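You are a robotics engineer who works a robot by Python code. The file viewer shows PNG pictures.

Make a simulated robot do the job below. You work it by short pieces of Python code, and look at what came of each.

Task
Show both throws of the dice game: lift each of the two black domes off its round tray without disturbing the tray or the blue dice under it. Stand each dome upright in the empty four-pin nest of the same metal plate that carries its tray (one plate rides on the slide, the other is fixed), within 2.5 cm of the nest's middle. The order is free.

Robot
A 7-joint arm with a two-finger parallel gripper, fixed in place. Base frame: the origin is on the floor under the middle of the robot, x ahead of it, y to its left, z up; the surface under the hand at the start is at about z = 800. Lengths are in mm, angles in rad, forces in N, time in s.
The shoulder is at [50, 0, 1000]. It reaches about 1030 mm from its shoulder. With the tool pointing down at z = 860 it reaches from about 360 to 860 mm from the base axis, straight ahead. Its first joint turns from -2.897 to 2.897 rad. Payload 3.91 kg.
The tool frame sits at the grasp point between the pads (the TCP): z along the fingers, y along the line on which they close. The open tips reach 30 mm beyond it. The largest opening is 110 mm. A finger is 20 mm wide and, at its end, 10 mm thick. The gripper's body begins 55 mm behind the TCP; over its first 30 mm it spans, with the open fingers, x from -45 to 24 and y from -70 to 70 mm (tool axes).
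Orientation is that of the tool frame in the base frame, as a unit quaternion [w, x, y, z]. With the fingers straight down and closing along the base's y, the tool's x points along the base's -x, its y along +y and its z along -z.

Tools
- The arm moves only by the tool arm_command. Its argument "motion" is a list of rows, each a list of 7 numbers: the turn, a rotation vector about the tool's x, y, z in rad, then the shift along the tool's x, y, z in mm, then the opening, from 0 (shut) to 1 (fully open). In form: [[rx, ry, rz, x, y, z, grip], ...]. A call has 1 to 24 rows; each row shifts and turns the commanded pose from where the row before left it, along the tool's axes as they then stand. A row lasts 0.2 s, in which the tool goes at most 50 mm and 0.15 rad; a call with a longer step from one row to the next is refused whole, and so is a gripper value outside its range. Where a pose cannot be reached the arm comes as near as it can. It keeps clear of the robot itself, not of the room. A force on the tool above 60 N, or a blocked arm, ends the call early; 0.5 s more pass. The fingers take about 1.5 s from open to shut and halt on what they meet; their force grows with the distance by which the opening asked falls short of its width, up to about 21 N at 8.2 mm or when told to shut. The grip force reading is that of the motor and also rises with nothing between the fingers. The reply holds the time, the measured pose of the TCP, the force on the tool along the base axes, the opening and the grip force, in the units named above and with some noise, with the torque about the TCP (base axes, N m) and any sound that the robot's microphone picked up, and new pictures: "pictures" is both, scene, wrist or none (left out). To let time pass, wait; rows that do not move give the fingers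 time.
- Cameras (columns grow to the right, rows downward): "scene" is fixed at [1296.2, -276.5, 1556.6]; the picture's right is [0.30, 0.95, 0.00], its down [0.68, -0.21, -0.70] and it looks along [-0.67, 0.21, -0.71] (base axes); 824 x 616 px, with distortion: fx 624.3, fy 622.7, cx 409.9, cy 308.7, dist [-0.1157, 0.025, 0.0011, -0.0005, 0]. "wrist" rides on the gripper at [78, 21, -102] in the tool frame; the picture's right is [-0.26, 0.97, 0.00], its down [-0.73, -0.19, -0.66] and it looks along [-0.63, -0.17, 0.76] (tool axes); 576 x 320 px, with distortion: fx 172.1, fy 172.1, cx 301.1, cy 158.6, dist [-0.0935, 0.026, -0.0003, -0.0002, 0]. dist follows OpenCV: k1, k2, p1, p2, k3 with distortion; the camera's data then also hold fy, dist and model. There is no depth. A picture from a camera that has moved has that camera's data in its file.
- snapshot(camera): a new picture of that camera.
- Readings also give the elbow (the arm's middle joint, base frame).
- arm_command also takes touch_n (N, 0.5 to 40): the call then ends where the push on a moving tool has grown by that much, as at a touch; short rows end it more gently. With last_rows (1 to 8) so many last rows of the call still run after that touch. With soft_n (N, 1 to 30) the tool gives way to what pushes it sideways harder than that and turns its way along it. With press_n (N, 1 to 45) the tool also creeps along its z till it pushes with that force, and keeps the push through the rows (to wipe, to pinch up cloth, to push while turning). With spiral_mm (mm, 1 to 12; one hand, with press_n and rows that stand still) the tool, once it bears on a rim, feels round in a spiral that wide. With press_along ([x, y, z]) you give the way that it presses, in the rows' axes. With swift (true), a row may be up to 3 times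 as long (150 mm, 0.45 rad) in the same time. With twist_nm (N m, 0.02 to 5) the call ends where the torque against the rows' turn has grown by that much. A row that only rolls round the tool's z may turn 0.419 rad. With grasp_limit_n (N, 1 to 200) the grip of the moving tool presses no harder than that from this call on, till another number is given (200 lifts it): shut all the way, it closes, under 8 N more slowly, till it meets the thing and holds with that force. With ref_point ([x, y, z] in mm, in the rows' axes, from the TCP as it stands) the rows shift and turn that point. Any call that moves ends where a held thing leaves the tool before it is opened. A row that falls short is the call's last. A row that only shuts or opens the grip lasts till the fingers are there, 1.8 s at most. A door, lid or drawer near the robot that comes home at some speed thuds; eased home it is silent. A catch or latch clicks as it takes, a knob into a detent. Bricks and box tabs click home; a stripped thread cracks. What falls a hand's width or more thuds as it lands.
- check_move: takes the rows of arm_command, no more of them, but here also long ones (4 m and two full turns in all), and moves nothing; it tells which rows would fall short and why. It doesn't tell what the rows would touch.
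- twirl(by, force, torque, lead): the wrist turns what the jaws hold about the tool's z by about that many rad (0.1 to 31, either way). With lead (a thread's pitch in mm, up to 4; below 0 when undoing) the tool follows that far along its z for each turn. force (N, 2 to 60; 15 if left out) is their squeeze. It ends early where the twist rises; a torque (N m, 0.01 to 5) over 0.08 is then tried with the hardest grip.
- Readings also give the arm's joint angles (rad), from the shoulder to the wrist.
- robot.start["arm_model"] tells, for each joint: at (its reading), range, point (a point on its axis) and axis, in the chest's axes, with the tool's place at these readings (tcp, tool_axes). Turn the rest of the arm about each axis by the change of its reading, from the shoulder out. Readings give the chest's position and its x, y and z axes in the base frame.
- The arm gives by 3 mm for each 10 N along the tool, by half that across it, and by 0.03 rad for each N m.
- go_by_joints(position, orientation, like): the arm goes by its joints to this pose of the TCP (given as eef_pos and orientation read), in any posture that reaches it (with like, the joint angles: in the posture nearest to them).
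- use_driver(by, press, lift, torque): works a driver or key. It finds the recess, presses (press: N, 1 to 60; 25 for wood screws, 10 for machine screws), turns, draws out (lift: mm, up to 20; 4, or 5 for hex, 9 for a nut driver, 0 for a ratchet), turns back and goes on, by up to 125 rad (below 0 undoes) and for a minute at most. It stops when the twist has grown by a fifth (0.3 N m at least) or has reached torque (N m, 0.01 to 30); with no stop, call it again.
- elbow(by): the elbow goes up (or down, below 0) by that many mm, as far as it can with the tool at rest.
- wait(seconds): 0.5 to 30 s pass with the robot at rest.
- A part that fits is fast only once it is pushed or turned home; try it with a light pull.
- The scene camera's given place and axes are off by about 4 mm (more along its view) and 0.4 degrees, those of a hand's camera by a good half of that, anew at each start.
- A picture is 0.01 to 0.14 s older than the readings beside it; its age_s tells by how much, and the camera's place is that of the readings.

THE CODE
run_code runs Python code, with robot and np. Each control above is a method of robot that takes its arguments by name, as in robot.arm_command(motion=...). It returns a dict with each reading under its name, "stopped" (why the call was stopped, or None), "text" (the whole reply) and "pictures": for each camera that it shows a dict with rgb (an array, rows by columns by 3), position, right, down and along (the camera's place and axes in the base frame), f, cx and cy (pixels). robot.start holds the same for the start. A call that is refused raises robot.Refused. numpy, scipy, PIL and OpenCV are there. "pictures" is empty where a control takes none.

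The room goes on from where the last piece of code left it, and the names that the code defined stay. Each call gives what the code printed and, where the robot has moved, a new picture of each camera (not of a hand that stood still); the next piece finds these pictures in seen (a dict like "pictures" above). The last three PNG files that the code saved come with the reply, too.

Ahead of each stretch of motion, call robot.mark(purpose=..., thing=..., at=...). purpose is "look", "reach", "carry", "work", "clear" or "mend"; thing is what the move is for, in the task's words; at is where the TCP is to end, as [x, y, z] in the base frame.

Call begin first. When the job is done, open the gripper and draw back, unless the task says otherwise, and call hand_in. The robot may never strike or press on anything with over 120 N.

Request:
begin()

```text
The code runs in /workdir/runs/start0.
time: 0.0
eef_pos: [381.9, -328.7, 1131.6]
orientation: [0.001, 0.0, 1.0, 0.0]
wrist_force: [-0.3, 0.2, -0.5]
moment: [-0.02, 0.01, 0.01]
finger_gap: 110.2
finger_force: 0.1
joint angles: [0.785, 0.08, 0.003, 1.787, 0.0, 1.274, -0.782]
elbow: [100.8, -53.2, 1415.6]
chest position: [-0.2, -0.3, 999.5]
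chest axes: [[1.0, 0.0, 0.0], [0.0, 1.0, 0.0], [0.0, 0.0, 1.0]]
at 0 s; pictures: scene, wrist
```

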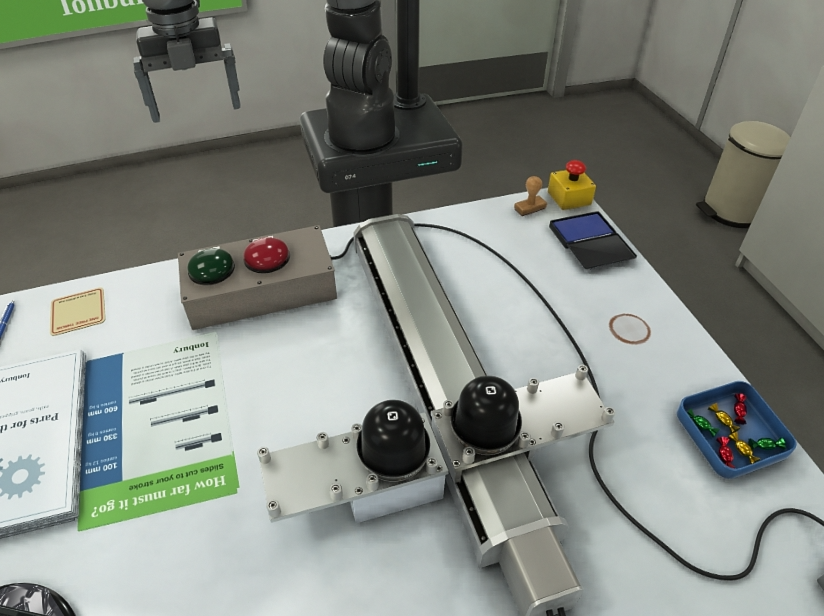

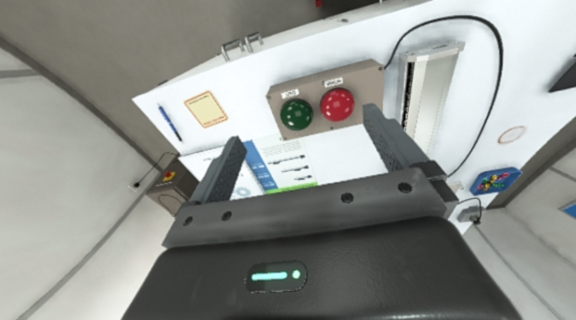

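```python
import cv2, pickle
from PIL import Image
s=robot.start
print(s.keys())
print(s['text'])
for k,v in s['pictures'].items():
    print(k,{a:b for a,b in v.items() if a!='rgb'})
print(s['arm_model'])
im=s['pictures']['scene']['rgb']
def crop(im,x0,y0,x1,y1,sc,name):
    c=im[y0:y1,x0:x1]
    c=cv2.resize(c,None,fx=sc,fy=sc,interpolation=cv2.INTER_CUBIC)
    Image.fromarray(c).save(name)
crop(im,240,350,470,540,5,'a.png')
crop(im,410,340,640,530,5,'b.png')
crop(s['pictures']['wrist']['rgb'],0,0,576,320,2.5,'c.png')
```

```text
dict_keys(['stopped', 'text', 'time', 'eef_pos', 'orientation', 'wrist_force', 'moment', 'finger_gap', 'finger_force', 'joint angles', 'elbow', 'chest position', 'chest axes', 'pictures', 'arm_model'])
time: 0.0
eef_pos: [381.9, -328.7, 1131.6]
orientation: [0.001, 0.0, 1.0, 0.0]
wrist_force: [-0.3, 0.2, -0.5]
moment: [-0.02, 0.01, 0.01]
finger_gap: 110.2
finger_force: 0.1
joint angles: [0.785, 0.08, 0.003, 1.787, 0.0, 1.274, -0.782]
elbow: [100.8, -53.2, 1415.6]
chest position: [-0.2, -0.3, 999.5]
chest axes: [[1.0, 0.0, 0.0], [0.0, 1.0, 0.0], [0.0, 0.0, 1.0]]
scene {'position': array([1296.2, -276.5, 1556.6]), 'right': array([0.2969, 0.9549, 0.    ]), 'down': array([ 0.6819, -0.212 , -0.7   ]), 'along': array([-0.6685,  0.2078, -0.7141]), 'f': 624.3, 'cx': 409.9, 'cy': 308.7, 'fy': 622.7, 'dist': array([-0.1157,  0.025 ,  0.0011, -0.0005,  0.    ]), 'model': 'radial', 'age_s': 0.076}
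wrist {'position': array([ 303.7, -308.1, 1233.3]), 'right': array([2.577e-01, 9.663e-01, 9.000e-04]), 'down': array([ 0.7294, -0.1952,  0.6556]), 'along': array([ 0.6337, -0.1683, -0.7551]), 'f': 172.1, 'cx': 301.1, 'cy': 158.6, 'fy': 172.1, 'dist': array([-0.0935,  0.026 , -0.0003, -0.0002,  0.    ]), 'model': 'radial', 'age_s': 0.032}
{'at': [0.7861, 0.07976, 0.00332, 1.78739, -0.00035, 1.27444, -0.78261], 'range': [[-2.86234, 2.86234], [-1.46608, 2.05949], [-2.56563, 2.56563], [0.03491, 2.56563], [-2.86234, 2.86234], [-2.00713, 2.00713], [-3.00197, 3.00197]], 'point': [[50.0, 0.0, -179.8], [50.0, 0.0, 0.2], [57.0, -7.1, 125.8], [101.6, -51.5, 415.8], [196.6, -146.0, 416.3], [381.0, -329.5, 336.9], [381.0, -329.5, 266.9]], 'axis': [[0.0, 0.0, -1.0], [0.7076, 0.7066, 0.0], [0.0562, -0.0564, 0.9968], [0.7053, 0.7089, 0.0003], [0.6781, -0.6745, -0.2919], [0.7052, 0.709, 0.0], [0.0, -0.0001, -1.0]], 'slides': [False, False, False, False, False, False, False], 'tcp': [381.0, -329.5, 131.9], 'tool_axes': [[-1.0, 0.0001, 0.0], [0.0001, 1.0, -0.0001], [0.0, -0.0001, -1.0]]}
at 0 s; pictures: a.png, b.png, c.png
```

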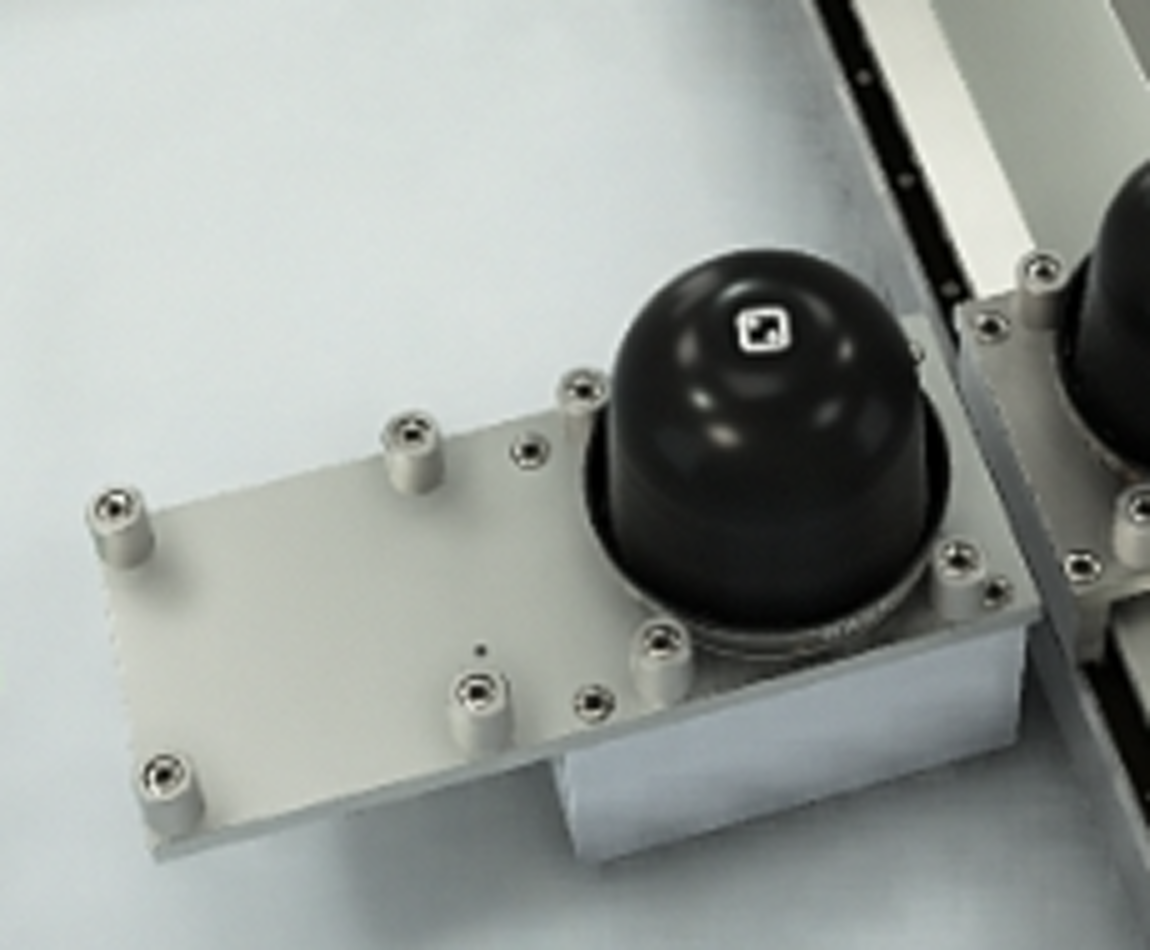

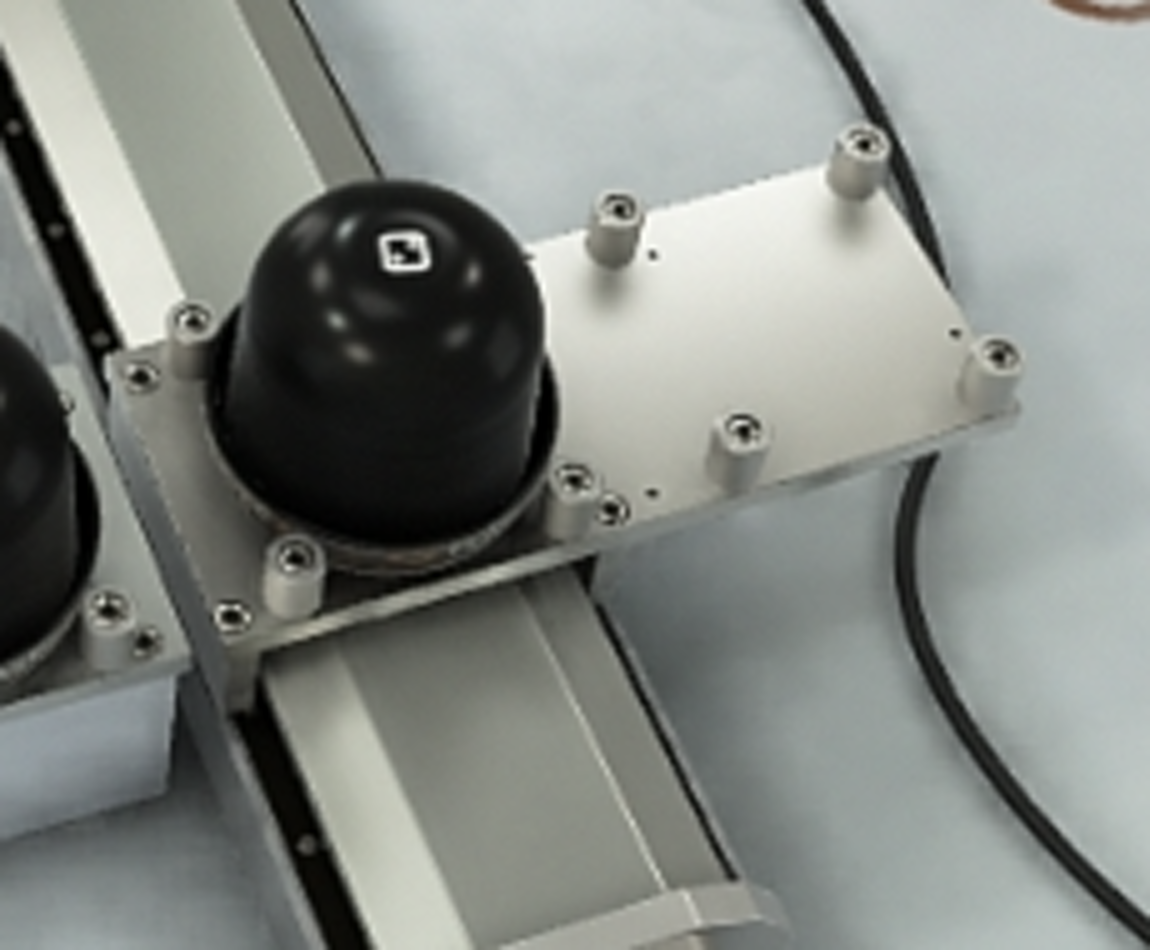

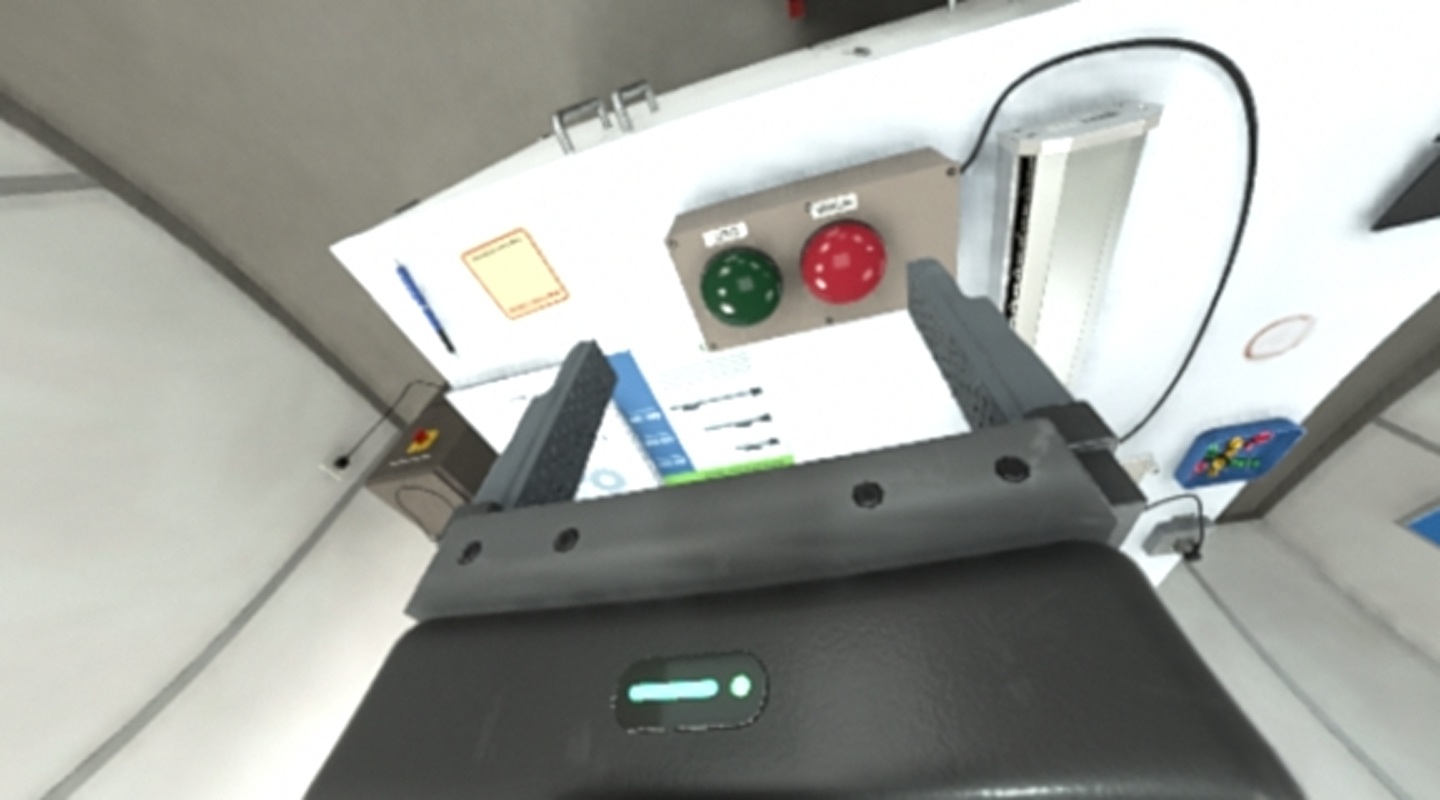

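```python
def ray(cam,u,v):
    K=np.array([[cam['f'],0,cam['cx']],[0,cam.get('fy',cam['f']),cam['cy']],[0,0,1]])
    p=cv2.undistortPointsIter(np.array([[[u,v]]],float),K,np.array(cam['dist']),None,None,(cv2.TERM_CRITERIA_COUNT|cv2.TERM_CRITERIA_EPS,100,1e-9))[0,0]
    d=p[0]*cam['right']+p[1]*cam['down']+cam['along']
    return np.array(cam['position']),d/np.linalg.norm(d)
def atz(cam,u,v,z):
    o,d=ray(cam,u,v); return o+d*(z-o[2])/d[2]
def proj(cam,P):
    P=np.atleast_2d(np.array(P,float))-cam['position']
    x=P@cam['right']/(P@cam['along']); y=P@cam['down']/(P@cam['along'])
    k1,k2,p1,p2,k3=cam['dist']; r=x*x+y*y
    f=1+k1*r+k2*r*r+k3*r**3
    xd=x*f+2*p1*x*y+p2*(r+2*x*x); yd=y*f+p1*(r+2*y*y)+2*p2*x*y
    return np.stack([cam['f']*xd+cam['cx'],cam.get('fy',cam['f'])*yd+cam['cy']],1)
def tri(rays):
    A=np.zeros((3,3));b=np.zeros(3)
    for o,d in rays:
        M=np.eye(3)-np.outer(d,d);A+=M;b+=M@o
    P=np.linalg.solve(A,b)
    return P,[np.linalg.norm(np.cross(P-o,d)) for o,d in rays]
sc=s['pictures']['scene']; wr=s['pictures']['wrist']
A=lambda x,y:(240+(x+.5)/5-.5,350+(y+.5)/5-.5)
B=lambda x,y:(410+(x+.5)/5-.5,340+(y+.5)/5-.5)
np.set_printoptions(precision=1,suppress=True)
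print('block bottom',atz(sc,*A(585,862),800),atz(sc,*A(1018,742),800))
for z in (850,860,870,880,890):
    print(z,'block top', atz(sc,*A(1030,625),z),'plate corner',atz(sc,*A(1040,603),z),atz(sc,*A(155,848),z))
for z in (880,890,900):
    print(z,[atz(sc,*A(*p),z) for p in [(115,508),(411,433),(163,775),(478,692),(582,389),(660,640),(958,559)]])
    print(z,[atz(sc,*B(*p),z) for p in [(619,209),(863,145),(742,430),(998,355),(191,321),(295,556),(574,480)]])
# table checks with wrist camera
W=lambda x,y:((x+.5)/2.5-.5,(y+.5)/2.5-.5)
print(tri([ray(sc,629.5,328),ray(wr,*W(1280,338))]))
print(tri([ray(sc,77.5,312),ray(wr,*W(516,274))]))
ims=[robot.snapshot(camera='scene') for i in range(6)]
print(ims[0].keys(), [i.get('time') for i in ims])
av=np.mean([i['pictures']['scene']['rgb'].astype(float) for i in ims],0)
print(np.abs(av-im).mean())
av8=np.clip(av,0,255).astype(np.uint8)
g=(255*(av/255)**0.55).astype(np.uint8)
crop(g,340,360,540,500,6,'a.png')
```

```text
block bottom [ 934.5 -235.7  800. ] [ 935.4 -118.3  800. ]
850 block top [ 929.4 -115.2  850. ] plate corner [ 924.2 -110.6  850. ] [ 925.2 -337.2  850. ]
860 block top [ 934.6 -117.4  860. ] plate corner [ 929.5 -113.   860. ] [ 930.5 -336.3  860. ]
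870 block top [ 939.8 -119.7  870. ] plate corner [ 934.7 -115.3  870. ] [ 935.7 -335.5  870. ]
880 block top [ 945. -122.  880.] plate corner [ 940.  -117.7  880. ] [ 941.  -334.6  880. ]
890 block top [ 950.1 -124.3  890. ] plate corner [ 945.2 -120.   890. ] [ 946.2 -333.8  890. ]
880 [array([ 847.1, -329.9,  880. ]), array([ 846.7, -254. ,  880. ]), array([ 923.1, -329.9,  880. ]), array([ 923.1, -253.9,  880. ]), array([ 846.5, -209.2,  880. ]), array([ 922.3, -208.6,  880. ]), array([ 922.4, -132.8,  880. ])]
880 [array([846.4,  40.4, 880. ]), array([846.7, 115.8, 880. ]), array([922.3,  40.3, 880. ]), array([922.1, 116.4, 880. ]), array([846.4, -84.1, 880. ]), array([922. , -83.5, 880. ]), array([922.8,  -7.6, 880. ])]
890 [array([ 853.7, -329.1,  890. ]), array([ 853.4, -254.4,  890. ]), array([ 928.6, -329.1,  890. ]), array([ 928.6, -254.2,  890. ]), array([ 853.1, -210.2,  890. ]), array([ 927.8, -209.7,  890. ]), array([ 927.9, -135. ,  890. ])]
890 [array([853.1,  35.7, 890. ]), array([853.4, 110. , 890. ]), array([927.8,  35.7, 890. ]), array([927.6, 110.6, 890. ]), array([853., -87., 890.]), array([927.6, -86.4, 890. ]), array([928.3, -11.6, 890. ])]
900 [array([ 860.4, -328.4,  900. ]), array([ 860. , -254.7,  900. ]), array([ 934.1, -328.3,  900. ]), array([ 934.1, -254.5,  900. ]), array([ 859.8, -211.1,  900. ]), array([ 933.3, -210.7,  900. ]), array([ 933.4, -137.1,  900. ])]
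900 [array([859.7,  31.1, 900. ]), array([860. , 104.2, 900. ]), array([933.3,  31. , 900. ]), array([933.1, 104.8, 900. ]), array([859.7, -89.8, 900. ]), array([933.1, -89.2, 900. ]), array([933.8, -15.6, 900. ])]
(array([743.3, 276.7, 802.9]), [np.float64(1.586271743066928), np.float64(1.5862717430668762)])
(array([ 426.4, -610.1,  802.2]), [np.float64(1.0959218345187842), np.float64(1.0959218345187813)])
dict_keys(['stopped', 'text', 'taken', 'pictures']) [None, None, None, None, None, None]
0.657274789328794
at 0 s; pictures: a.png
```

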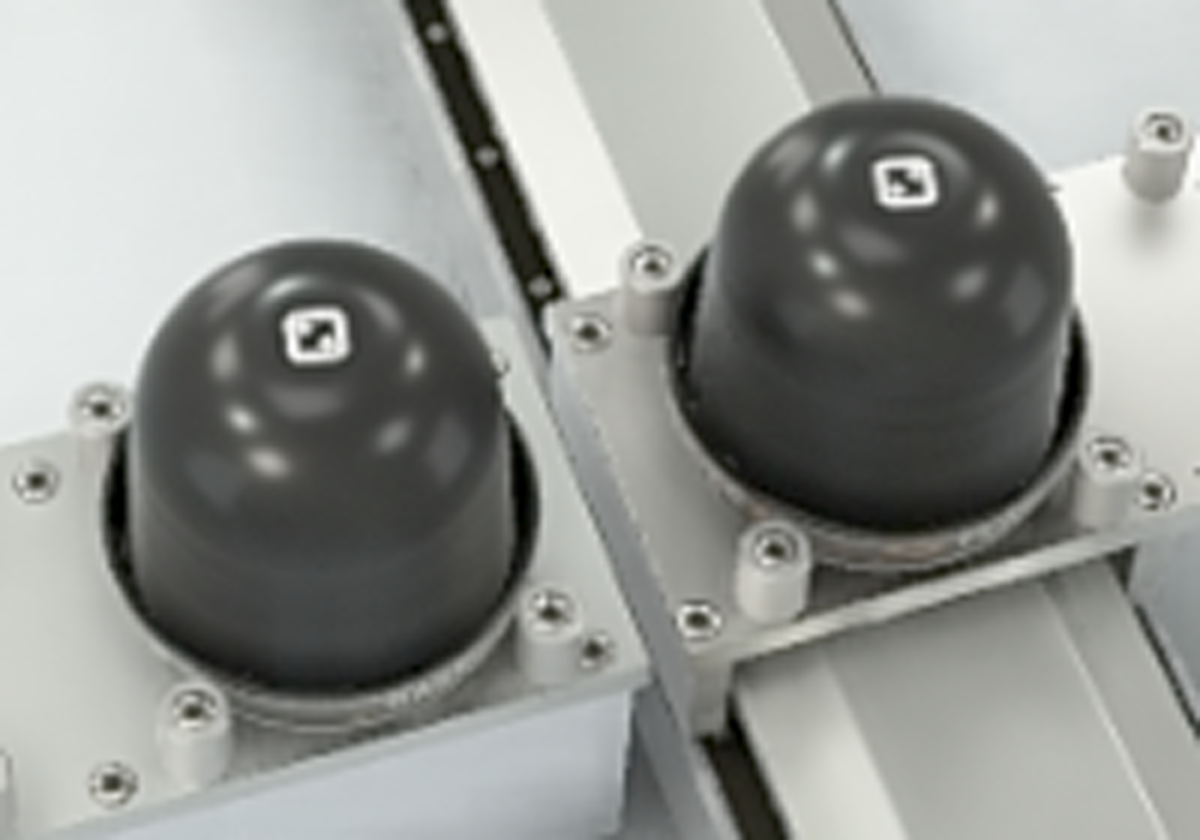

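```python
C=lambda x,y:(340+(x+.5)/6-.5,360+(y+.5)/6-.5)
for z in (940,950,960,970):
    print(z,atz(sc,*C(316,336),z),atz(sc,*C(905,182),z))
# flush screws
for z in (865,870,875):
    print(z,[atz(sc,*A(*p),z) for p in [(529,451),(593,703),(994,592)]],[atz(sc,*B(*p),z) for p in [(140,376),(231,616),(611,509)]])
# tray rim circle
def circ(P):
    P=np.array(P)[:,:2];M=np.c_[2*P,np.ones(len(P))];x=np.linalg.lstsq(M,(P**2).sum(1),rcond=None)[0]
    return x[:2],np.sqrt(x[2]+x[0]**2+x[1]**2)
for z in (880,885,890):
    print(z,circ([atz(sc,*C(*p),z) for p in [(125,440),(101,520),(120,600),(170,660),(320,708),(420,688),(500,622),(541,520),(512,412)]]),
     circ([atz(sc,*C(*p),z) for p in [(706,245),(668,345),(695,440),(760,505),(890,540),(1000,510),(1070,440),(1090,370),(1075,305)]]))
# silhouette widths
def raddist(cam,u,v,c):
    o,d=ray(cam,u,v); t=((c-o[:2])@d[:2])/(d[:2]@d[:2]); p=o+t*d
    return round(np.linalg.norm(p[:2]-c),1),round(p[2],1)
cA=np.array([888,-172.]);cB=np.array([888,-48.])
print([raddist(sc,*C(*p),cA) for p in [(128,530),(128,480),(130,430),(509,520),(508,470),(504,410)]])
print([raddist(sc,*C(*p),cB) for p in [(692,350),(700,300),(710,240),(1062,400),(1070,340),(1074,280)]])
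from scipy.spatial.transform import Rotation as Rot, Slerp
R0=np.diag([-1.,1,-1])
def ori(tilt,yaw):
    return Rot.from_euler('z',yaw,degrees=True).as_matrix()@Rot.from_euler('y',-tilt,degrees=True).as_matrix()@R0
print(np.round(ori(35,0),2).tolist())
def qR(q): return Rot.from_quat([q[1],q[2],q[3],q[0]]).as_matrix()
def row(p0,Ra,p1,Rb,g):
    return list(Rot.from_matrix(Ra.T@Rb).as_rotvec())+list(Ra.T@(np.array(p1,float)-p0))+[g]
p0=np.array(s['eef_pos']);Rs=qR(s['orientation'])
for tilt in (30,35,40):
    W_=[([820,-160,1030],ori(tilt,-10)),([888,-172,925],ori(tilt,-10)),([888,-172,1000],ori(tilt,-10)),([888,-292,1000],ori(tilt,-10)),([888,-292,920],ori(tilt,-10))]
    rows=[];p,Rr=p0,Rs
    for q,Rq in W_:
        rows.append(row(p,Rr,q,Rq,1));p,Rr=np.array(q,float),Rq
    print(tilt,robot.check_move(motion=rows)['text'])
```

```text
940 [ 882.8 -169.9  940. ] [882.3 -44.1 940. ]
950 [ 889.5 -171.7  950. ] [889.  -47.9 950. ]
960 [ 896.2 -173.4  960. ] [895.7 -51.6 960. ]
970 [ 902.9 -175.1  970. ] [902.5 -55.4 970. ]
865 [array([ 851.1, -225.4,  865. ]), array([ 925.9, -227.2,  865. ]), array([ 925.7, -124.1,  865. ])] [array([849.3, -98.9, 865. ]), array([ 925.3, -100.8,  865. ]), array([925.6,   3.8, 865. ])]
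870 [array([ 854.3, -225.8,  870. ]), array([ 928.6, -227.6,  870. ]), array([ 928.4, -125.2,  870. ])] [array([ 852.5, -100.2,  870. ]), array([ 927.9, -102.1,  870. ]), array([928.3,   1.8, 870. ])]
875 [array([ 857.5, -226.1,  875. ]), array([ 931.2, -227.9,  875. ]), array([ 931.1, -126.3,  875. ])] [array([ 855.8, -101.5,  875. ]), array([ 930.6, -103.3,  875. ]), array([930.9,  -0.2, 875. ])]
880 (array([ 885.5, -170.7]), np.float64(46.23321054688009)) (array([883.7, -45.1]), np.float64(45.994840627907315))
885 (array([ 888.5, -171.5]), np.float64(45.891552177474495)) (array([886.7, -46.8]), np.float64(45.65494378614674))
890 (array([ 891.6, -172.3]), np.float64(45.54989380806914)) (array([889.8, -48.5]), np.float64(45.315046944365655))
[(np.float64(39.7), np.float64(886.1)), (np.float64(38.6), np.float64(904.8)), (np.float64(37.2), np.float64(922.6)), (np.float64(39.5), np.float64(883.6)), (np.float64(39.0), np.float64(902.6)), (np.float64(37.8), np.float64(924.3))]
[(np.float64(39.0), np.float64(882.3)), (np.float64(38.3), np.float64(901.0)), (np.float64(37.4), np.float64(922.6)), (np.float64(40.7), np.float64(887.4)), (np.float64(39.6), np.float64(909.1)), (np.float64(37.8), np.float64(929.6))]
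[[-0.82, 0.0, 0.57], [0.0, 1.0, 0.0], [-0.57, 0.0, -0.82]]
30 every row is in reach
35 every row is in reach
40 every row is in reach
at 0 s; pictures: scene, wrist
```

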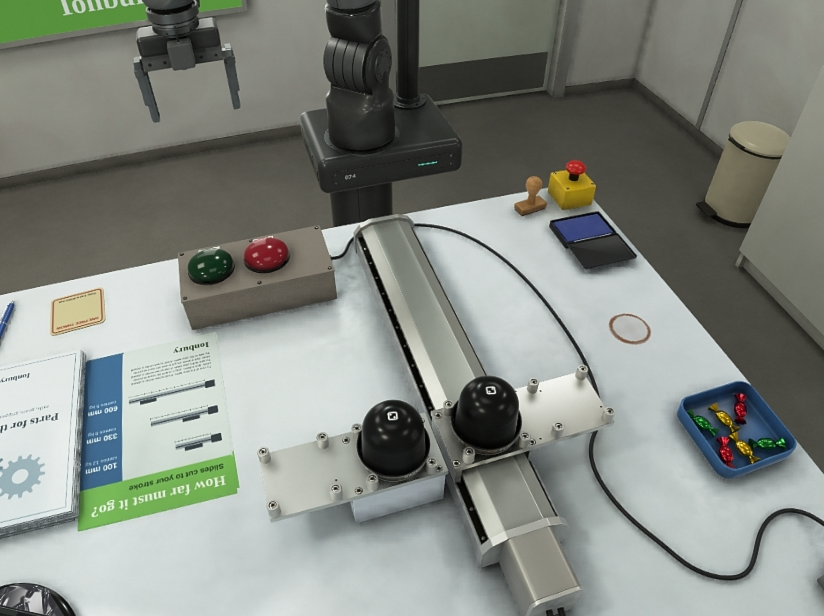

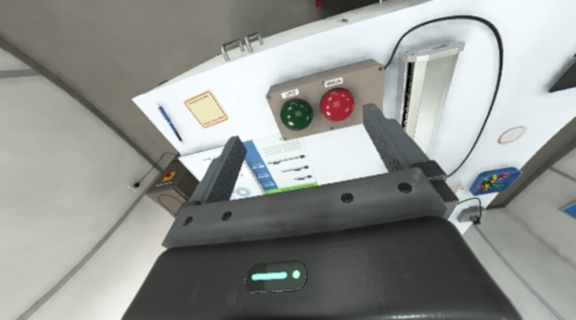

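```python
st={'p':np.array(s['eef_pos'],float),'R':qR(s['orientation'])}
def upd(r):
    st['p']=np.array(r['eef_pos'],float);st['R']=qR(r['orientation']);st['r']=r
def mkrows(ps,Rs_,gs):
    rows=[];p,Rr=st['p'],st['R']
    for q,Rq,g in zip(ps,Rs_,gs):
        rows.append([float(x) for x in row(p,Rr,q,Rq,g)]);p,Rr=np.array(q,float),Rq
    return rows
def ease(n):
    t=np.arange(1,n+1)/n; return 0.5-0.5*np.cos(np.pi*t)
def line(p1,R1,g,n):
    e=ease(n); sl=Slerp([0,1],Rot.from_matrix([st['R'],R1]))
    return mkrows([st['p']+(np.array(p1,float)-st['p'])*a for a in e],[sl(min(a,1)).as_matrix() for a in e],[g]*n)
def run(rows,**k):
    r=robot.arm_command(motion=rows,**k);upd(r);print(r['text']);return r
RA=ori(35,-12)
gA=np.array([888,-172,916.])-RA[:,2]*10
pre=gA-RA[:,2]*95
print(gA,pre)
rows=line(pre,RA,1,17)
print(robot.check_move(motion=rows)['text'])
robot.mark(purpose='reach',thing='black dome on the fixed plate',at=[float(x) for x in gA])
r=run(rows)
```

```text
[ 882.4 -170.8  924.2] [ 829.1 -159.5 1002. ]
every row is in reach
time: 3.8
eef_pos: [828.8, -160.4, 1000.9]
orientation: [0.298, 0.099, 0.949, -0.032]
wrist_force: [0.5, 0.1, 0.3]
moment: [0.02, -0.01, 0.03]
finger_gap: 110.2
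finger_force: 0.1
joint angles: [0.211, 0.688, 0.017, 1.312, -0.037, 0.534, 0.033]
elbow: [340.8, -60.5, 1297.5]
joints allow a turn about the tool's z of: [3.665, -3.665]
chest position: [-0.1, -0.3, 999.5]
chest axes: [[1.0, 0.0, -0.0001], [0.0, 1.0, 0.0], [0.0001, 0.0, 1.0]]
at 4 s; pictures: scene, wrist
```

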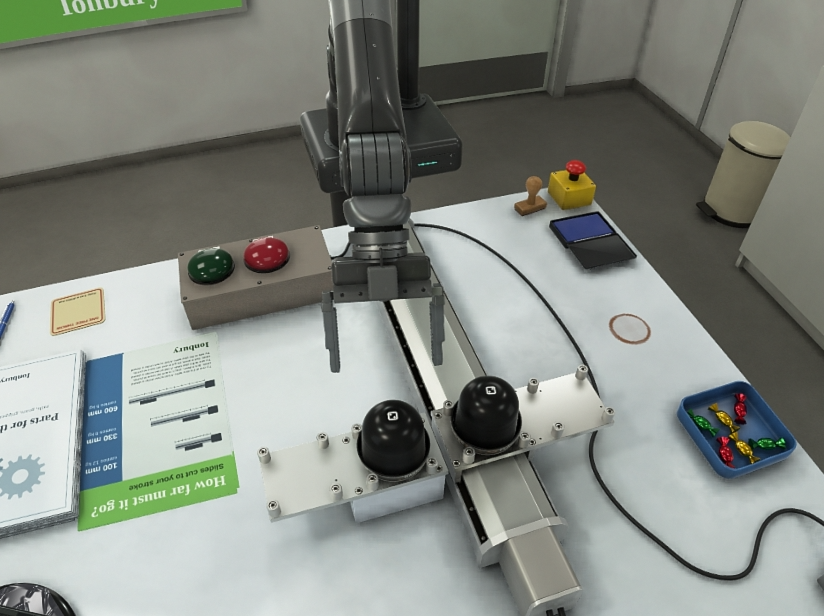

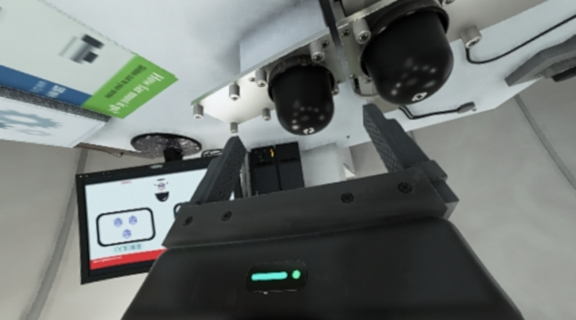

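```python
def avg(cam,n=6):
    L=[robot.snapshot(camera=cam)['pictures'][cam] for i in range(n)]
    c=dict(L[0]);c['rgb']=np.mean([l['rgb'].astype(float) for l in L],0).astype(np.uint8)
    for k in('position','right','down','along'): c[k]=np.mean([l[k] for l in L],0)
    return c
w1=avg('wrist');s1=avg('scene')
def over(cam,pts,x0,y0,x1,y1,k,name,gam=0.7):
    c=(255*(cam['rgb'][y0:y1,x0:x1]/255)**gam).astype(np.uint8)
    c=cv2.resize(c,None,fx=k,fy=k,interpolation=cv2.INTER_CUBIC)
    if len(pts):
      for u,v in proj(cam,pts):
        cv2.circle(c,(int(round((u-x0+.5)*k-.5)),int(round((v-y0+.5)*k-.5))),2,(255,0,0),-1)
    Image.fromarray(c).save(name)
pinsA=[(115,508),(411,433),(163,775),(478,692),(582,389),(660,640),(958,559)]
pinsB=[(619,209),(863,145),(742,430),(998,355),(191,321),(295,556),(574,480)]
pts=[atz(sc,*A(*p),885) for p in pinsA]+[atz(sc,*B(*p),885) for p in pinsB]+[atz(sc,*C(316,336),948),atz(sc,*C(905,182),948)]
over(w1,pts,180,0,350,150,7,'a.png')
over(w1,pts,320,0,490,150,7,'b.png')
def fingers(p,R,gap):
    return [p+R@np.array([x,sg*(gap/2+t),30]) for x in(-10,10) for sg in(-1,1) for t in(0,10)]
over(s1,fingers(st['p'],st['R'],110),305,250,465,390,7,'c.png')
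```

```text
at 4 s; pictures: a.png, b.png, c.png
```

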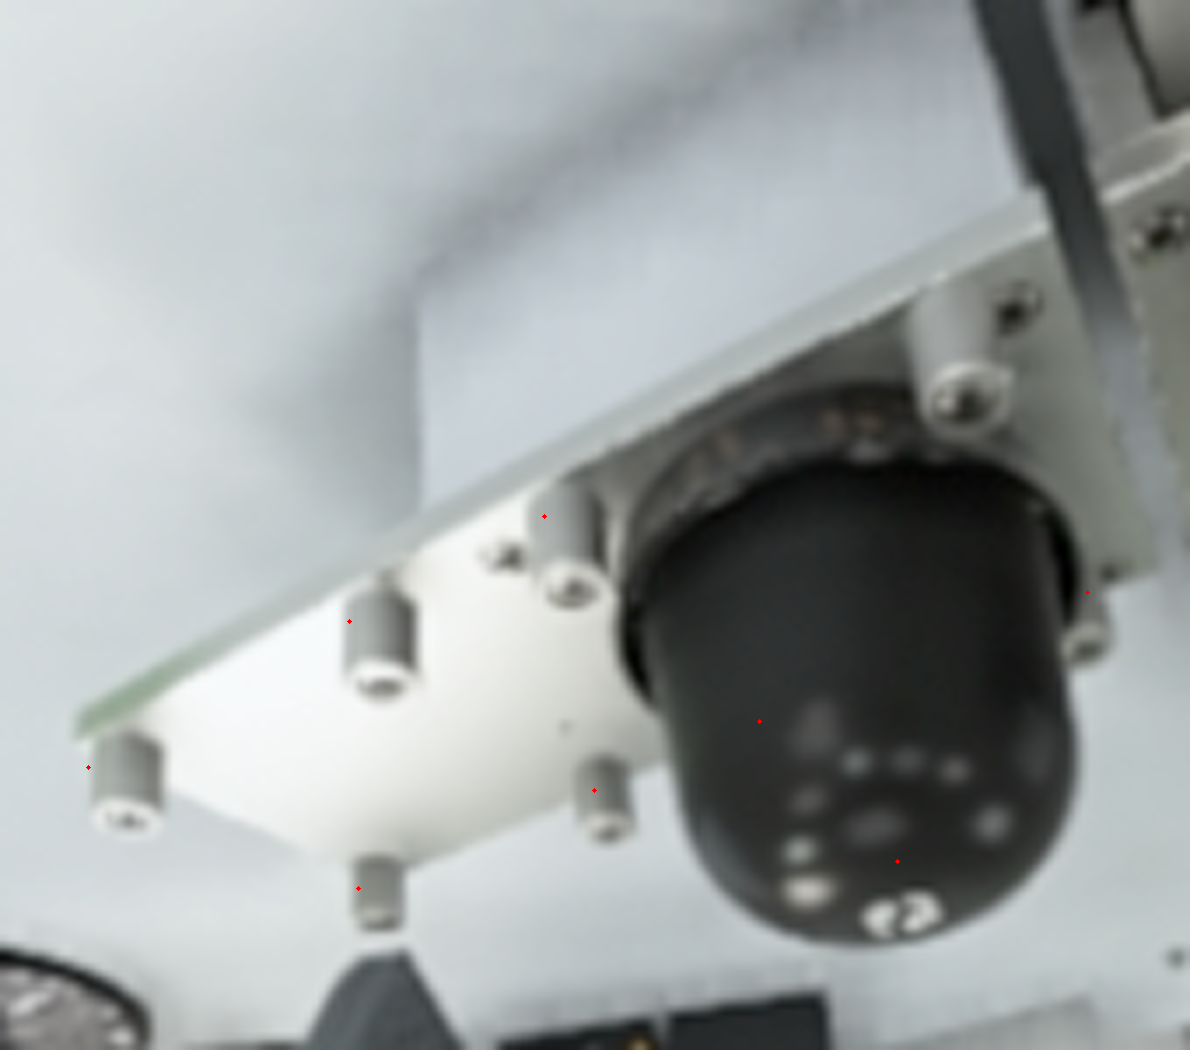

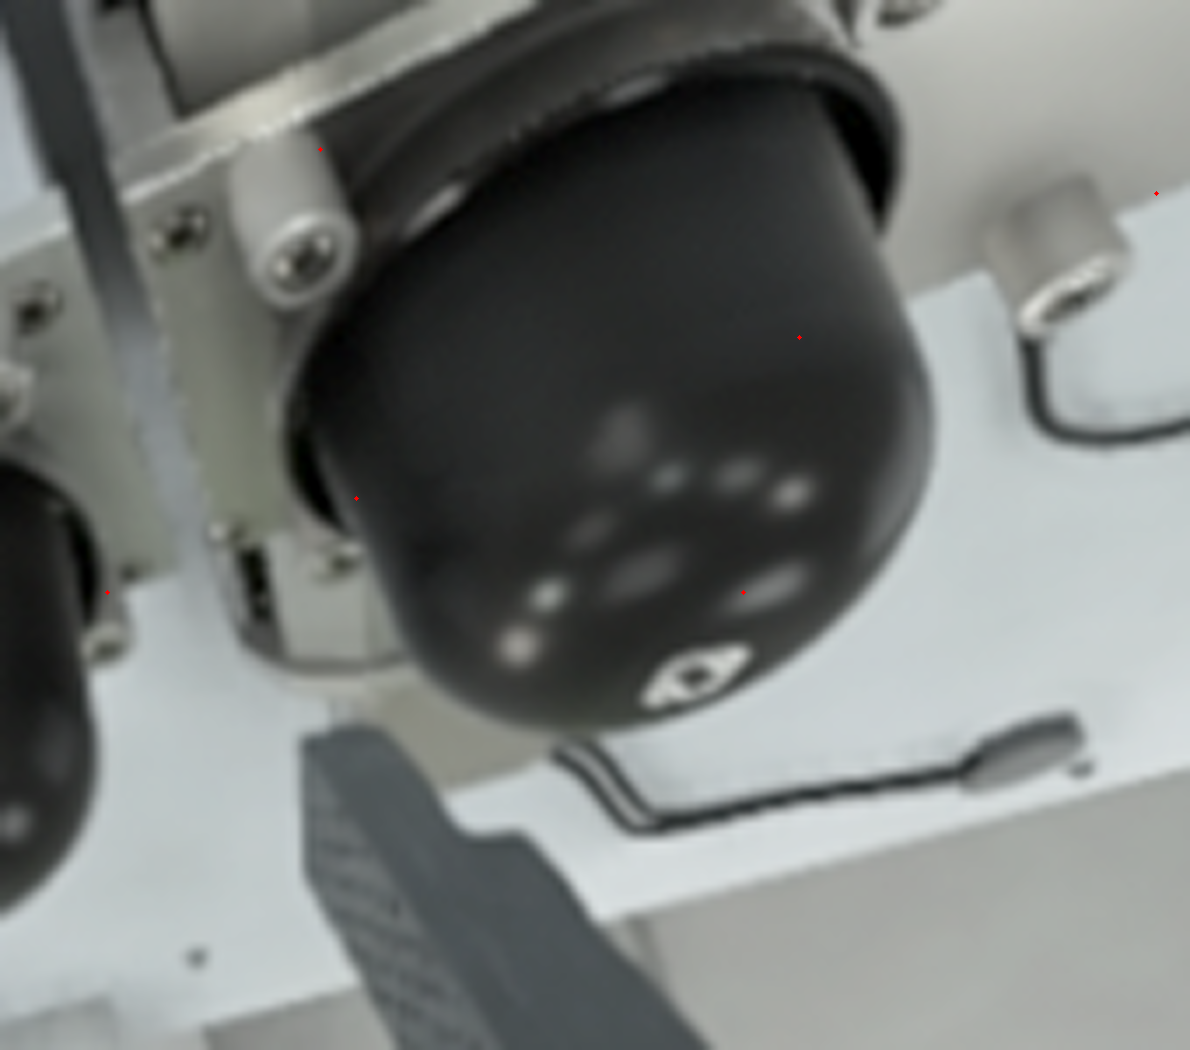

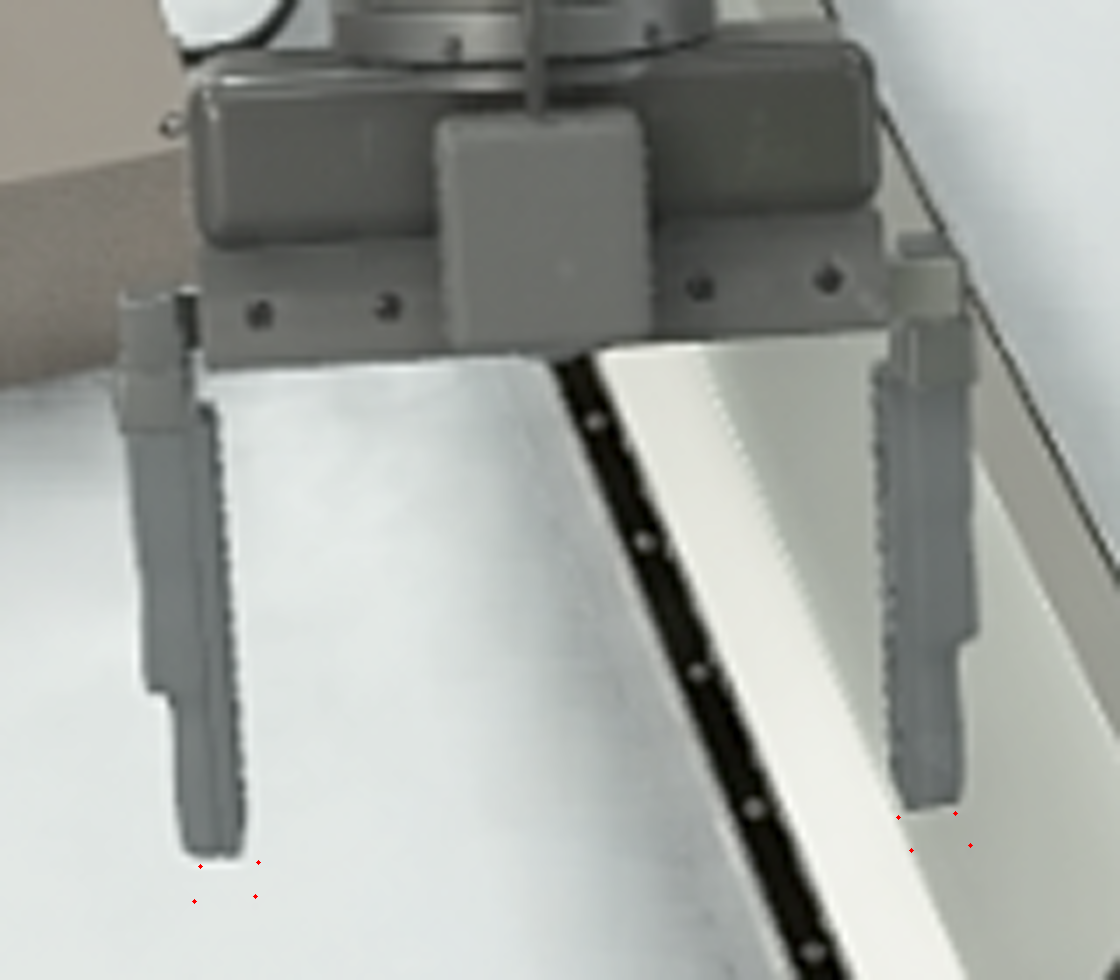

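```python
WA=lambda x,y:(180+(x+.5)/7-.5,(y+.5)/7-.5)
WB=lambda x,y:(320+(x+.5)/7-.5,(y+.5)/7-.5)
M={'a0':(A(115,508),WA(127,819)),'a1':(A(411,433),WA(381,684)),'a2':(A(163,775),WA(378,920)),'a3':(A(478,692),WA(607,829)),
'a4':(A(582,389),WA(571,589)),'a6':(A(958,559),WA(1086,646)),'sA0':(A(529,451),WA(508,556)),'sA2':(A(994,592),WA(1111,572)),
'topA':(C(316,336),WA(903,914)),'topB':(C(905,182),WB(696,677)),'b4':(B(191,321),WB(304,261)),'sB0':(B(140,376),WB(179,235)),'b0':(B(619,209),WB(1073,299)),'b5':(B(295,556),WB(337,563)),'sB1':(B(231,616),WB(229,533))}
for k,(a,b) in M.items():
    P,e=tri([ray(sc,*a),ray(w1,*b)]);print(k,P,np.round(e,1))
over(w1,fingers(st['p'],st['R'],110),200,80,420,220,5,'a.png')
over(sc,fingers(np.array(s['eef_pos']),qR(s['orientation']),110),120,10,260,135,7,'b.png')
```

```text
a0 [ 857.9 -328.1  895. ] [0.9 0.9]
a1 [ 857.  -254.1  895. ] [0.5 0.5]
a2 [ 930.7 -328.4  893. ] [0.5 0.5]
a3 [ 930.4 -254.4  893.4] [0.1 0.1]
a4 [ 856.7 -210.4  895.2] [0.3 0.3]
a6 [ 929.9 -136.5  893.8] [0.7 0.7]
sA0 [ 859.9 -225.9  878.2] [0.6 0.6]
sA2 [ 932.3 -127.9  877.5] [1.1 1.1]
topA [ 893.  -173.   955.4] [0.4 0.4]
topB [893.9 -52.3 956. ] [2. 2.]
b4 [856.7 -89.8 895.3] [1.2 1.2]
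sB0 [ 858.5 -103.9  879.3] [1.3 1.3]
b0 [884.1   6.9 928.5] [10. 10.]
b5 [930.  -89.4 894.2] [1.8 1.8]
sB1 [ 932.  -106.3  877.7] [2.2 2.2]
at 4 s; pictures: a.png, b.png
```

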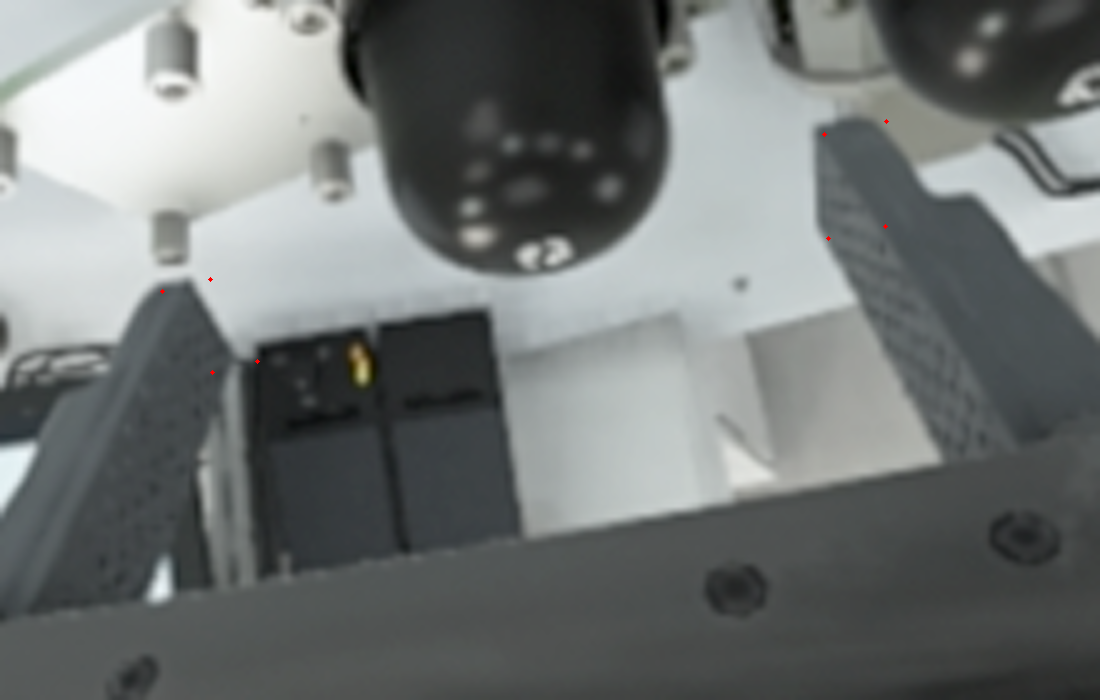

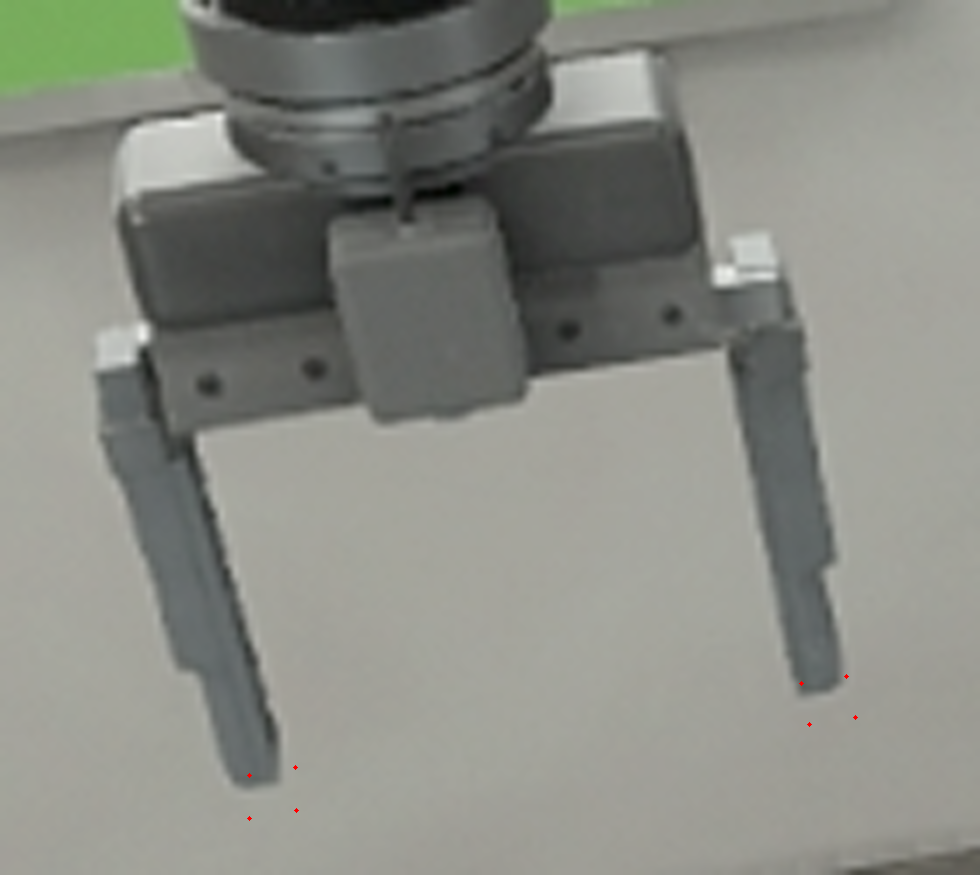

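```python
from scipy.optimize import least_squares
def cz(x0,y0,k): return lambda x,y:(x0+(x+.5)/k-.5,y0+(y+.5)/k-.5)
S1=cz(305,250,7);S0=cz(120,10,7);WF=cz(200,80,5)
pose0=(np.array(s['eef_pos']),qR(s['orientation']));pose1=(st['p'].copy(),st['R'].copy())
def adj(cam,x,Rt=None):
    t=x[:3];rv=x[3:6]
    if Rt is not None: t=Rt@t;rv=Rt@rv
    Q=Rot.from_rotvec(rv).as_matrix();c=dict(cam);c['position']=cam['position']+t
    for k in('right','down','along'):c[k]=Q@cam[k]
    return c
names=['nAx','nAy','tAx','tAy','tBx','tBy','nBx','nBy','h','zp','dAx','dAy','dBx','dBy','zt','sx','sx2','sz','sy1','sy2','fg','fl','zs']
x0=np.r_[np.zeros(12),[893,-291,893,-173,893,-52,893,70,37,894,893,-173,893,-52,955,-14,14,-63,27,49,55,30,878]]
extra=[]
def model(x):
    v=dict(zip(names,x[12:]));P={}
    for n in('nA','tA','tB','nB'):
        for i,(a,b) in enumerate([(-1,-1),(-1,1),(1,-1),(1,1)]):
            P[n+str(i)]=np.array([v[n+'x']+a*v['h'],v[n+'y']+b*v['h'],v['zp']])
    P['dA']=np.array([v['dAx'],v['dAy'],v['zt']]);P['dB']=np.array([v['dBx'],v['dBy'],v['zt']])
    return v,P
so={'nA0':A(115,508),'nA1':A(411,433),'nA2':A(163,775),'nA3':A(478,692),'tA0':A(582,389),'tA2':A(660,640),'tA3':A(958,559),
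'nB0':B(619,209),'nB1':B(863,145),'nB2':B(742,430),'nB3':B(998,355),'tB0':B(191,321),'tB2':B(295,556),'tB3':B(574,480),'dA':C(316,336),'dB':C(905,182)}
wo={'nA0':WA(127,819),'nA1':WA(381,684),'nA2':WA(378,922),'nA3':WA(607,829),'tA0':WA(571,589),'tA1':WA(964,400),'tA3':WA(1086,646),'dA':WA(903,914),'dB':WB(696,677),'tB0':WB(304,261),'tB2':WB(337,563),'nB2':WB(1073,299)}
def res(x):
    v,P=model(x);cs=adj(sc,x[:6]);cw=adj(w1,x[6:12],pose1[1]);r=[]
    r+=list(x[:3]/3.5)+list(x[3:6]/0.005)+list(x[6:9]/1.8)+list(x[9:12]/0.003)
    for k,u in so.items(): r+=list((proj(cs,P[k])[0]-u)/0.3)
    for k,u in wo.items(): r+=list((proj(cw,P[k])[0]-u)/0.4)
    for cam,Rt,ob in extra:
        c=adj(cam,x[6:12],Rt)
        for k,u in ob.items(): r+=list((proj(c,P[k])[0]-u)/0.5)
    T=lambda po,q:po[0]+po[1]@np.array(q)
    ys=[-v['sy2'],-v['sy1'],v['sy1'],v['sy2']]
    for po,Z,scr,tips in[(pose1,S1,[(260,315),(388,306),(700,288),(828,280)],[(213,858),(932,807)]),(pose0,S0,[(208,385),(315,369),(568,330),(672,315)],[(256,785),(820,691)])]:
        for y,u in zip(ys,scr): r+=list((proj(cs,T(po,[v['sx'],y,v['sz']]))[0]-Z(*u))/0.4)
        for sg,u in zip((-1,1),tips): r+=list((proj(cs,T(po,[-9,sg*60.5,v['fl']]))[0]-Z(*u))/0.8)
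    for y,u in zip(ys,[W(470,552),WF(132,677),WF(736,590),WF(1025,538)]): r+=list((proj(cw,T(pose1,[v['sx2'],y,v['sz']]))[0]-u)/0.5)
    for q,u in[((9,v['fg']),(815,126)),((-9,v['fg']),(817,222)),((9,-v['fg']),(190,280)),((-9,-v['fg']),(233,358))]:
        r+=list((proj(cw,T(pose1,[q[0],q[1],v['fl']]))[0]-WF(*u))/1.0)
    r+=[(v['fl']-29.5)/0.7,(v['fg']-55)/1,(v['sx']+v['sx2'])/1]
    return np.array(r)
sol=least_squares(res,x0,x_scale='jac');X=sol.x
sd=np.sqrt(np.diag(np.linalg.inv(sol.jac.T@sol.jac)))
print(X[:3],np.degrees(X[3:6]).round(2).tolist(),X[6:9],np.degrees(X[9:12]).round(2).tolist(),np.sqrt(np.mean(sol.fun**2)))
print({n:(round(float(a),1),round(float(b),1)) for n,a,b in zip(names,X[12:],sd[12:])})
cs=adj(sc,X[:6]);cw=adj(w1,X[6:12],pose1[1]);v,P=model(X)
for k in('sA0','sA2','sB0','sB1'): print(k,tri([ray(cs,*M[k][0]),ray(cw,*M[k][1])]))
print([raddist(cs,*C(*p),P['dA'][:2]) for p in [(128,530),(128,480),(130,430),(509,520),(508,470),(504,410)]])
print([raddist(cw,*WA(*p),P['dA'][:2]) for p in [(645,640),(663,720),(680,800),(1052,560),(1065,640),(1077,730)]])
for z in (885,890,895):
    print(z,circ([atz(cs,*C(*p),z) for p in [(125,440),(101,520),(120,600),(170,660),(320,708),(420,688),(500,622),(541,520),(512,412)]]))
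```

```text
Traceback (most recent call last):
  File "code7", line 44, in <module>
    sd=np.sqrt(np.diag(np.linalg.inv(sol.jac.T@sol.jac)))
                       ~~~~~~~~~~~~~^^^^^^^^^^^^^^^^^^^
numpy.linalg.LinAlgError: Singular matrix
at 4 s; pictures: none, as the robot has not moved
```

```python
sd=np.sqrt(np.diag(np.linalg.inv(sol.jac.T@sol.jac+1e-6*np.eye(len(X)))))
print(X[:3],np.degrees(X[3:6]).round(2).tolist(),X[6:9],np.degrees(X[9:12]).round(2).tolist(),np.sqrt(np.mean(sol.fun**2)))
print({n:(round(float(a),1),round(float(b),1)) for n,a,b in zip(names,X[12:],sd[12:])})
cs=adj(sc,X[:6]);cw=adj(w1,X[6:12],pose1[1]);v,P=model(X)
for k in('sA0','sA2','sB0','sB1'): print(k,tri([ray(cs,*M[k][0]),ray(cw,*M[k][1])]))
print(np.array([raddist(cs,*C(*p),P['dA'][:2]) for p in [(128,530),(128,480),(130,430),(509,520),(508,470),(504,410)]]).tolist())
print(np.array([raddist(cw,*WA(*p),P['dA'][:2]) for p in [(645,640),(663,720),(680,800),(1052,560),(1065,640),(1077,730)]]).tolist())
for z in (885,890,895):
    print(z,circ([atz(cs,*C(*p),z) for p in [(125,440),(101,520),(120,600),(170,660),(320,708),(420,688),(500,622),(541,520),(512,412)]]))
```

```text
[ 3.4 -1.8 -2.7] [0.02, -0.09, -0.21] [-2.   1.9 -0.3] [-0.13, -0.14, 0.1] 0.5016533610189204
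{'nAx': (899.5, 0.6), 'nAy': (-291.7, 0.5), 'tAx': (899.2, 0.7), 'tAy': (-173.6, 0.3), 'tBx': (899.6, 0.8), 'tBy': (-51.5, 0.5), 'nBx': (900.1, 0.8), 'nBy': (69.6, 0.9), 'h': (37.0, 0.1), 'zp': (893.1, 0.8), 'dAx': (899.9, 0.7), 'dAy': (-173.2, 0.4), 'dBx': (900.0, 0.8), 'dBy': (-51.1, 0.5), 'zt': (955.2, 0.7), 'sx': (-23.2, 1.1), 'sx2': (23.0, 0.7), 'sz': (-64.3, 0.8), 'sy1': (25.1, 0.2), 'sy2': (45.7, 0.3), 'fg': (55.7, 0.5), 'fl': (29.2, 0.6), 'zs': (64487.0, 1000.0)}
sA0 (array([ 865.4, -226.1,  876.3]), [np.float64(0.43451571949661244), np.float64(0.43451571949665413)])
sA2 (array([ 938.5, -127.4,  876.3]), [np.float64(0.13785467767251194), np.float64(0.13785467767249907)])
sB0 (array([ 864.2, -102.9,  876.9]), [np.float64(0.08320301024880157), np.float64(0.08320301024881924)])
sB1 (array([ 938.2, -105.6,  876.5]), [np.float64(0.7855992740391001), np.float64(0.7855992740390985)])
[[39.8, 894.2], [38.7, 912.6], [37.3, 930.1], [38.2, 891.7], [37.6, 910.4], [36.5, 931.8]]
[[39.1, 894.3], [37.4, 911.7], [36.1, 928.3], [38.8, 894.4], [37.6, 911.4], [36.0, 929.4]]
885 (array([ 895.3, -172.1]), np.float64(45.659846266982))
890 (array([ 898.3, -172.9]), np.float64(45.318549033823004))
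895 (array([ 901.4, -173.7]), np.float64(44.97725180067546))
at 4 s; pictures: none, as the robot has not moved
```

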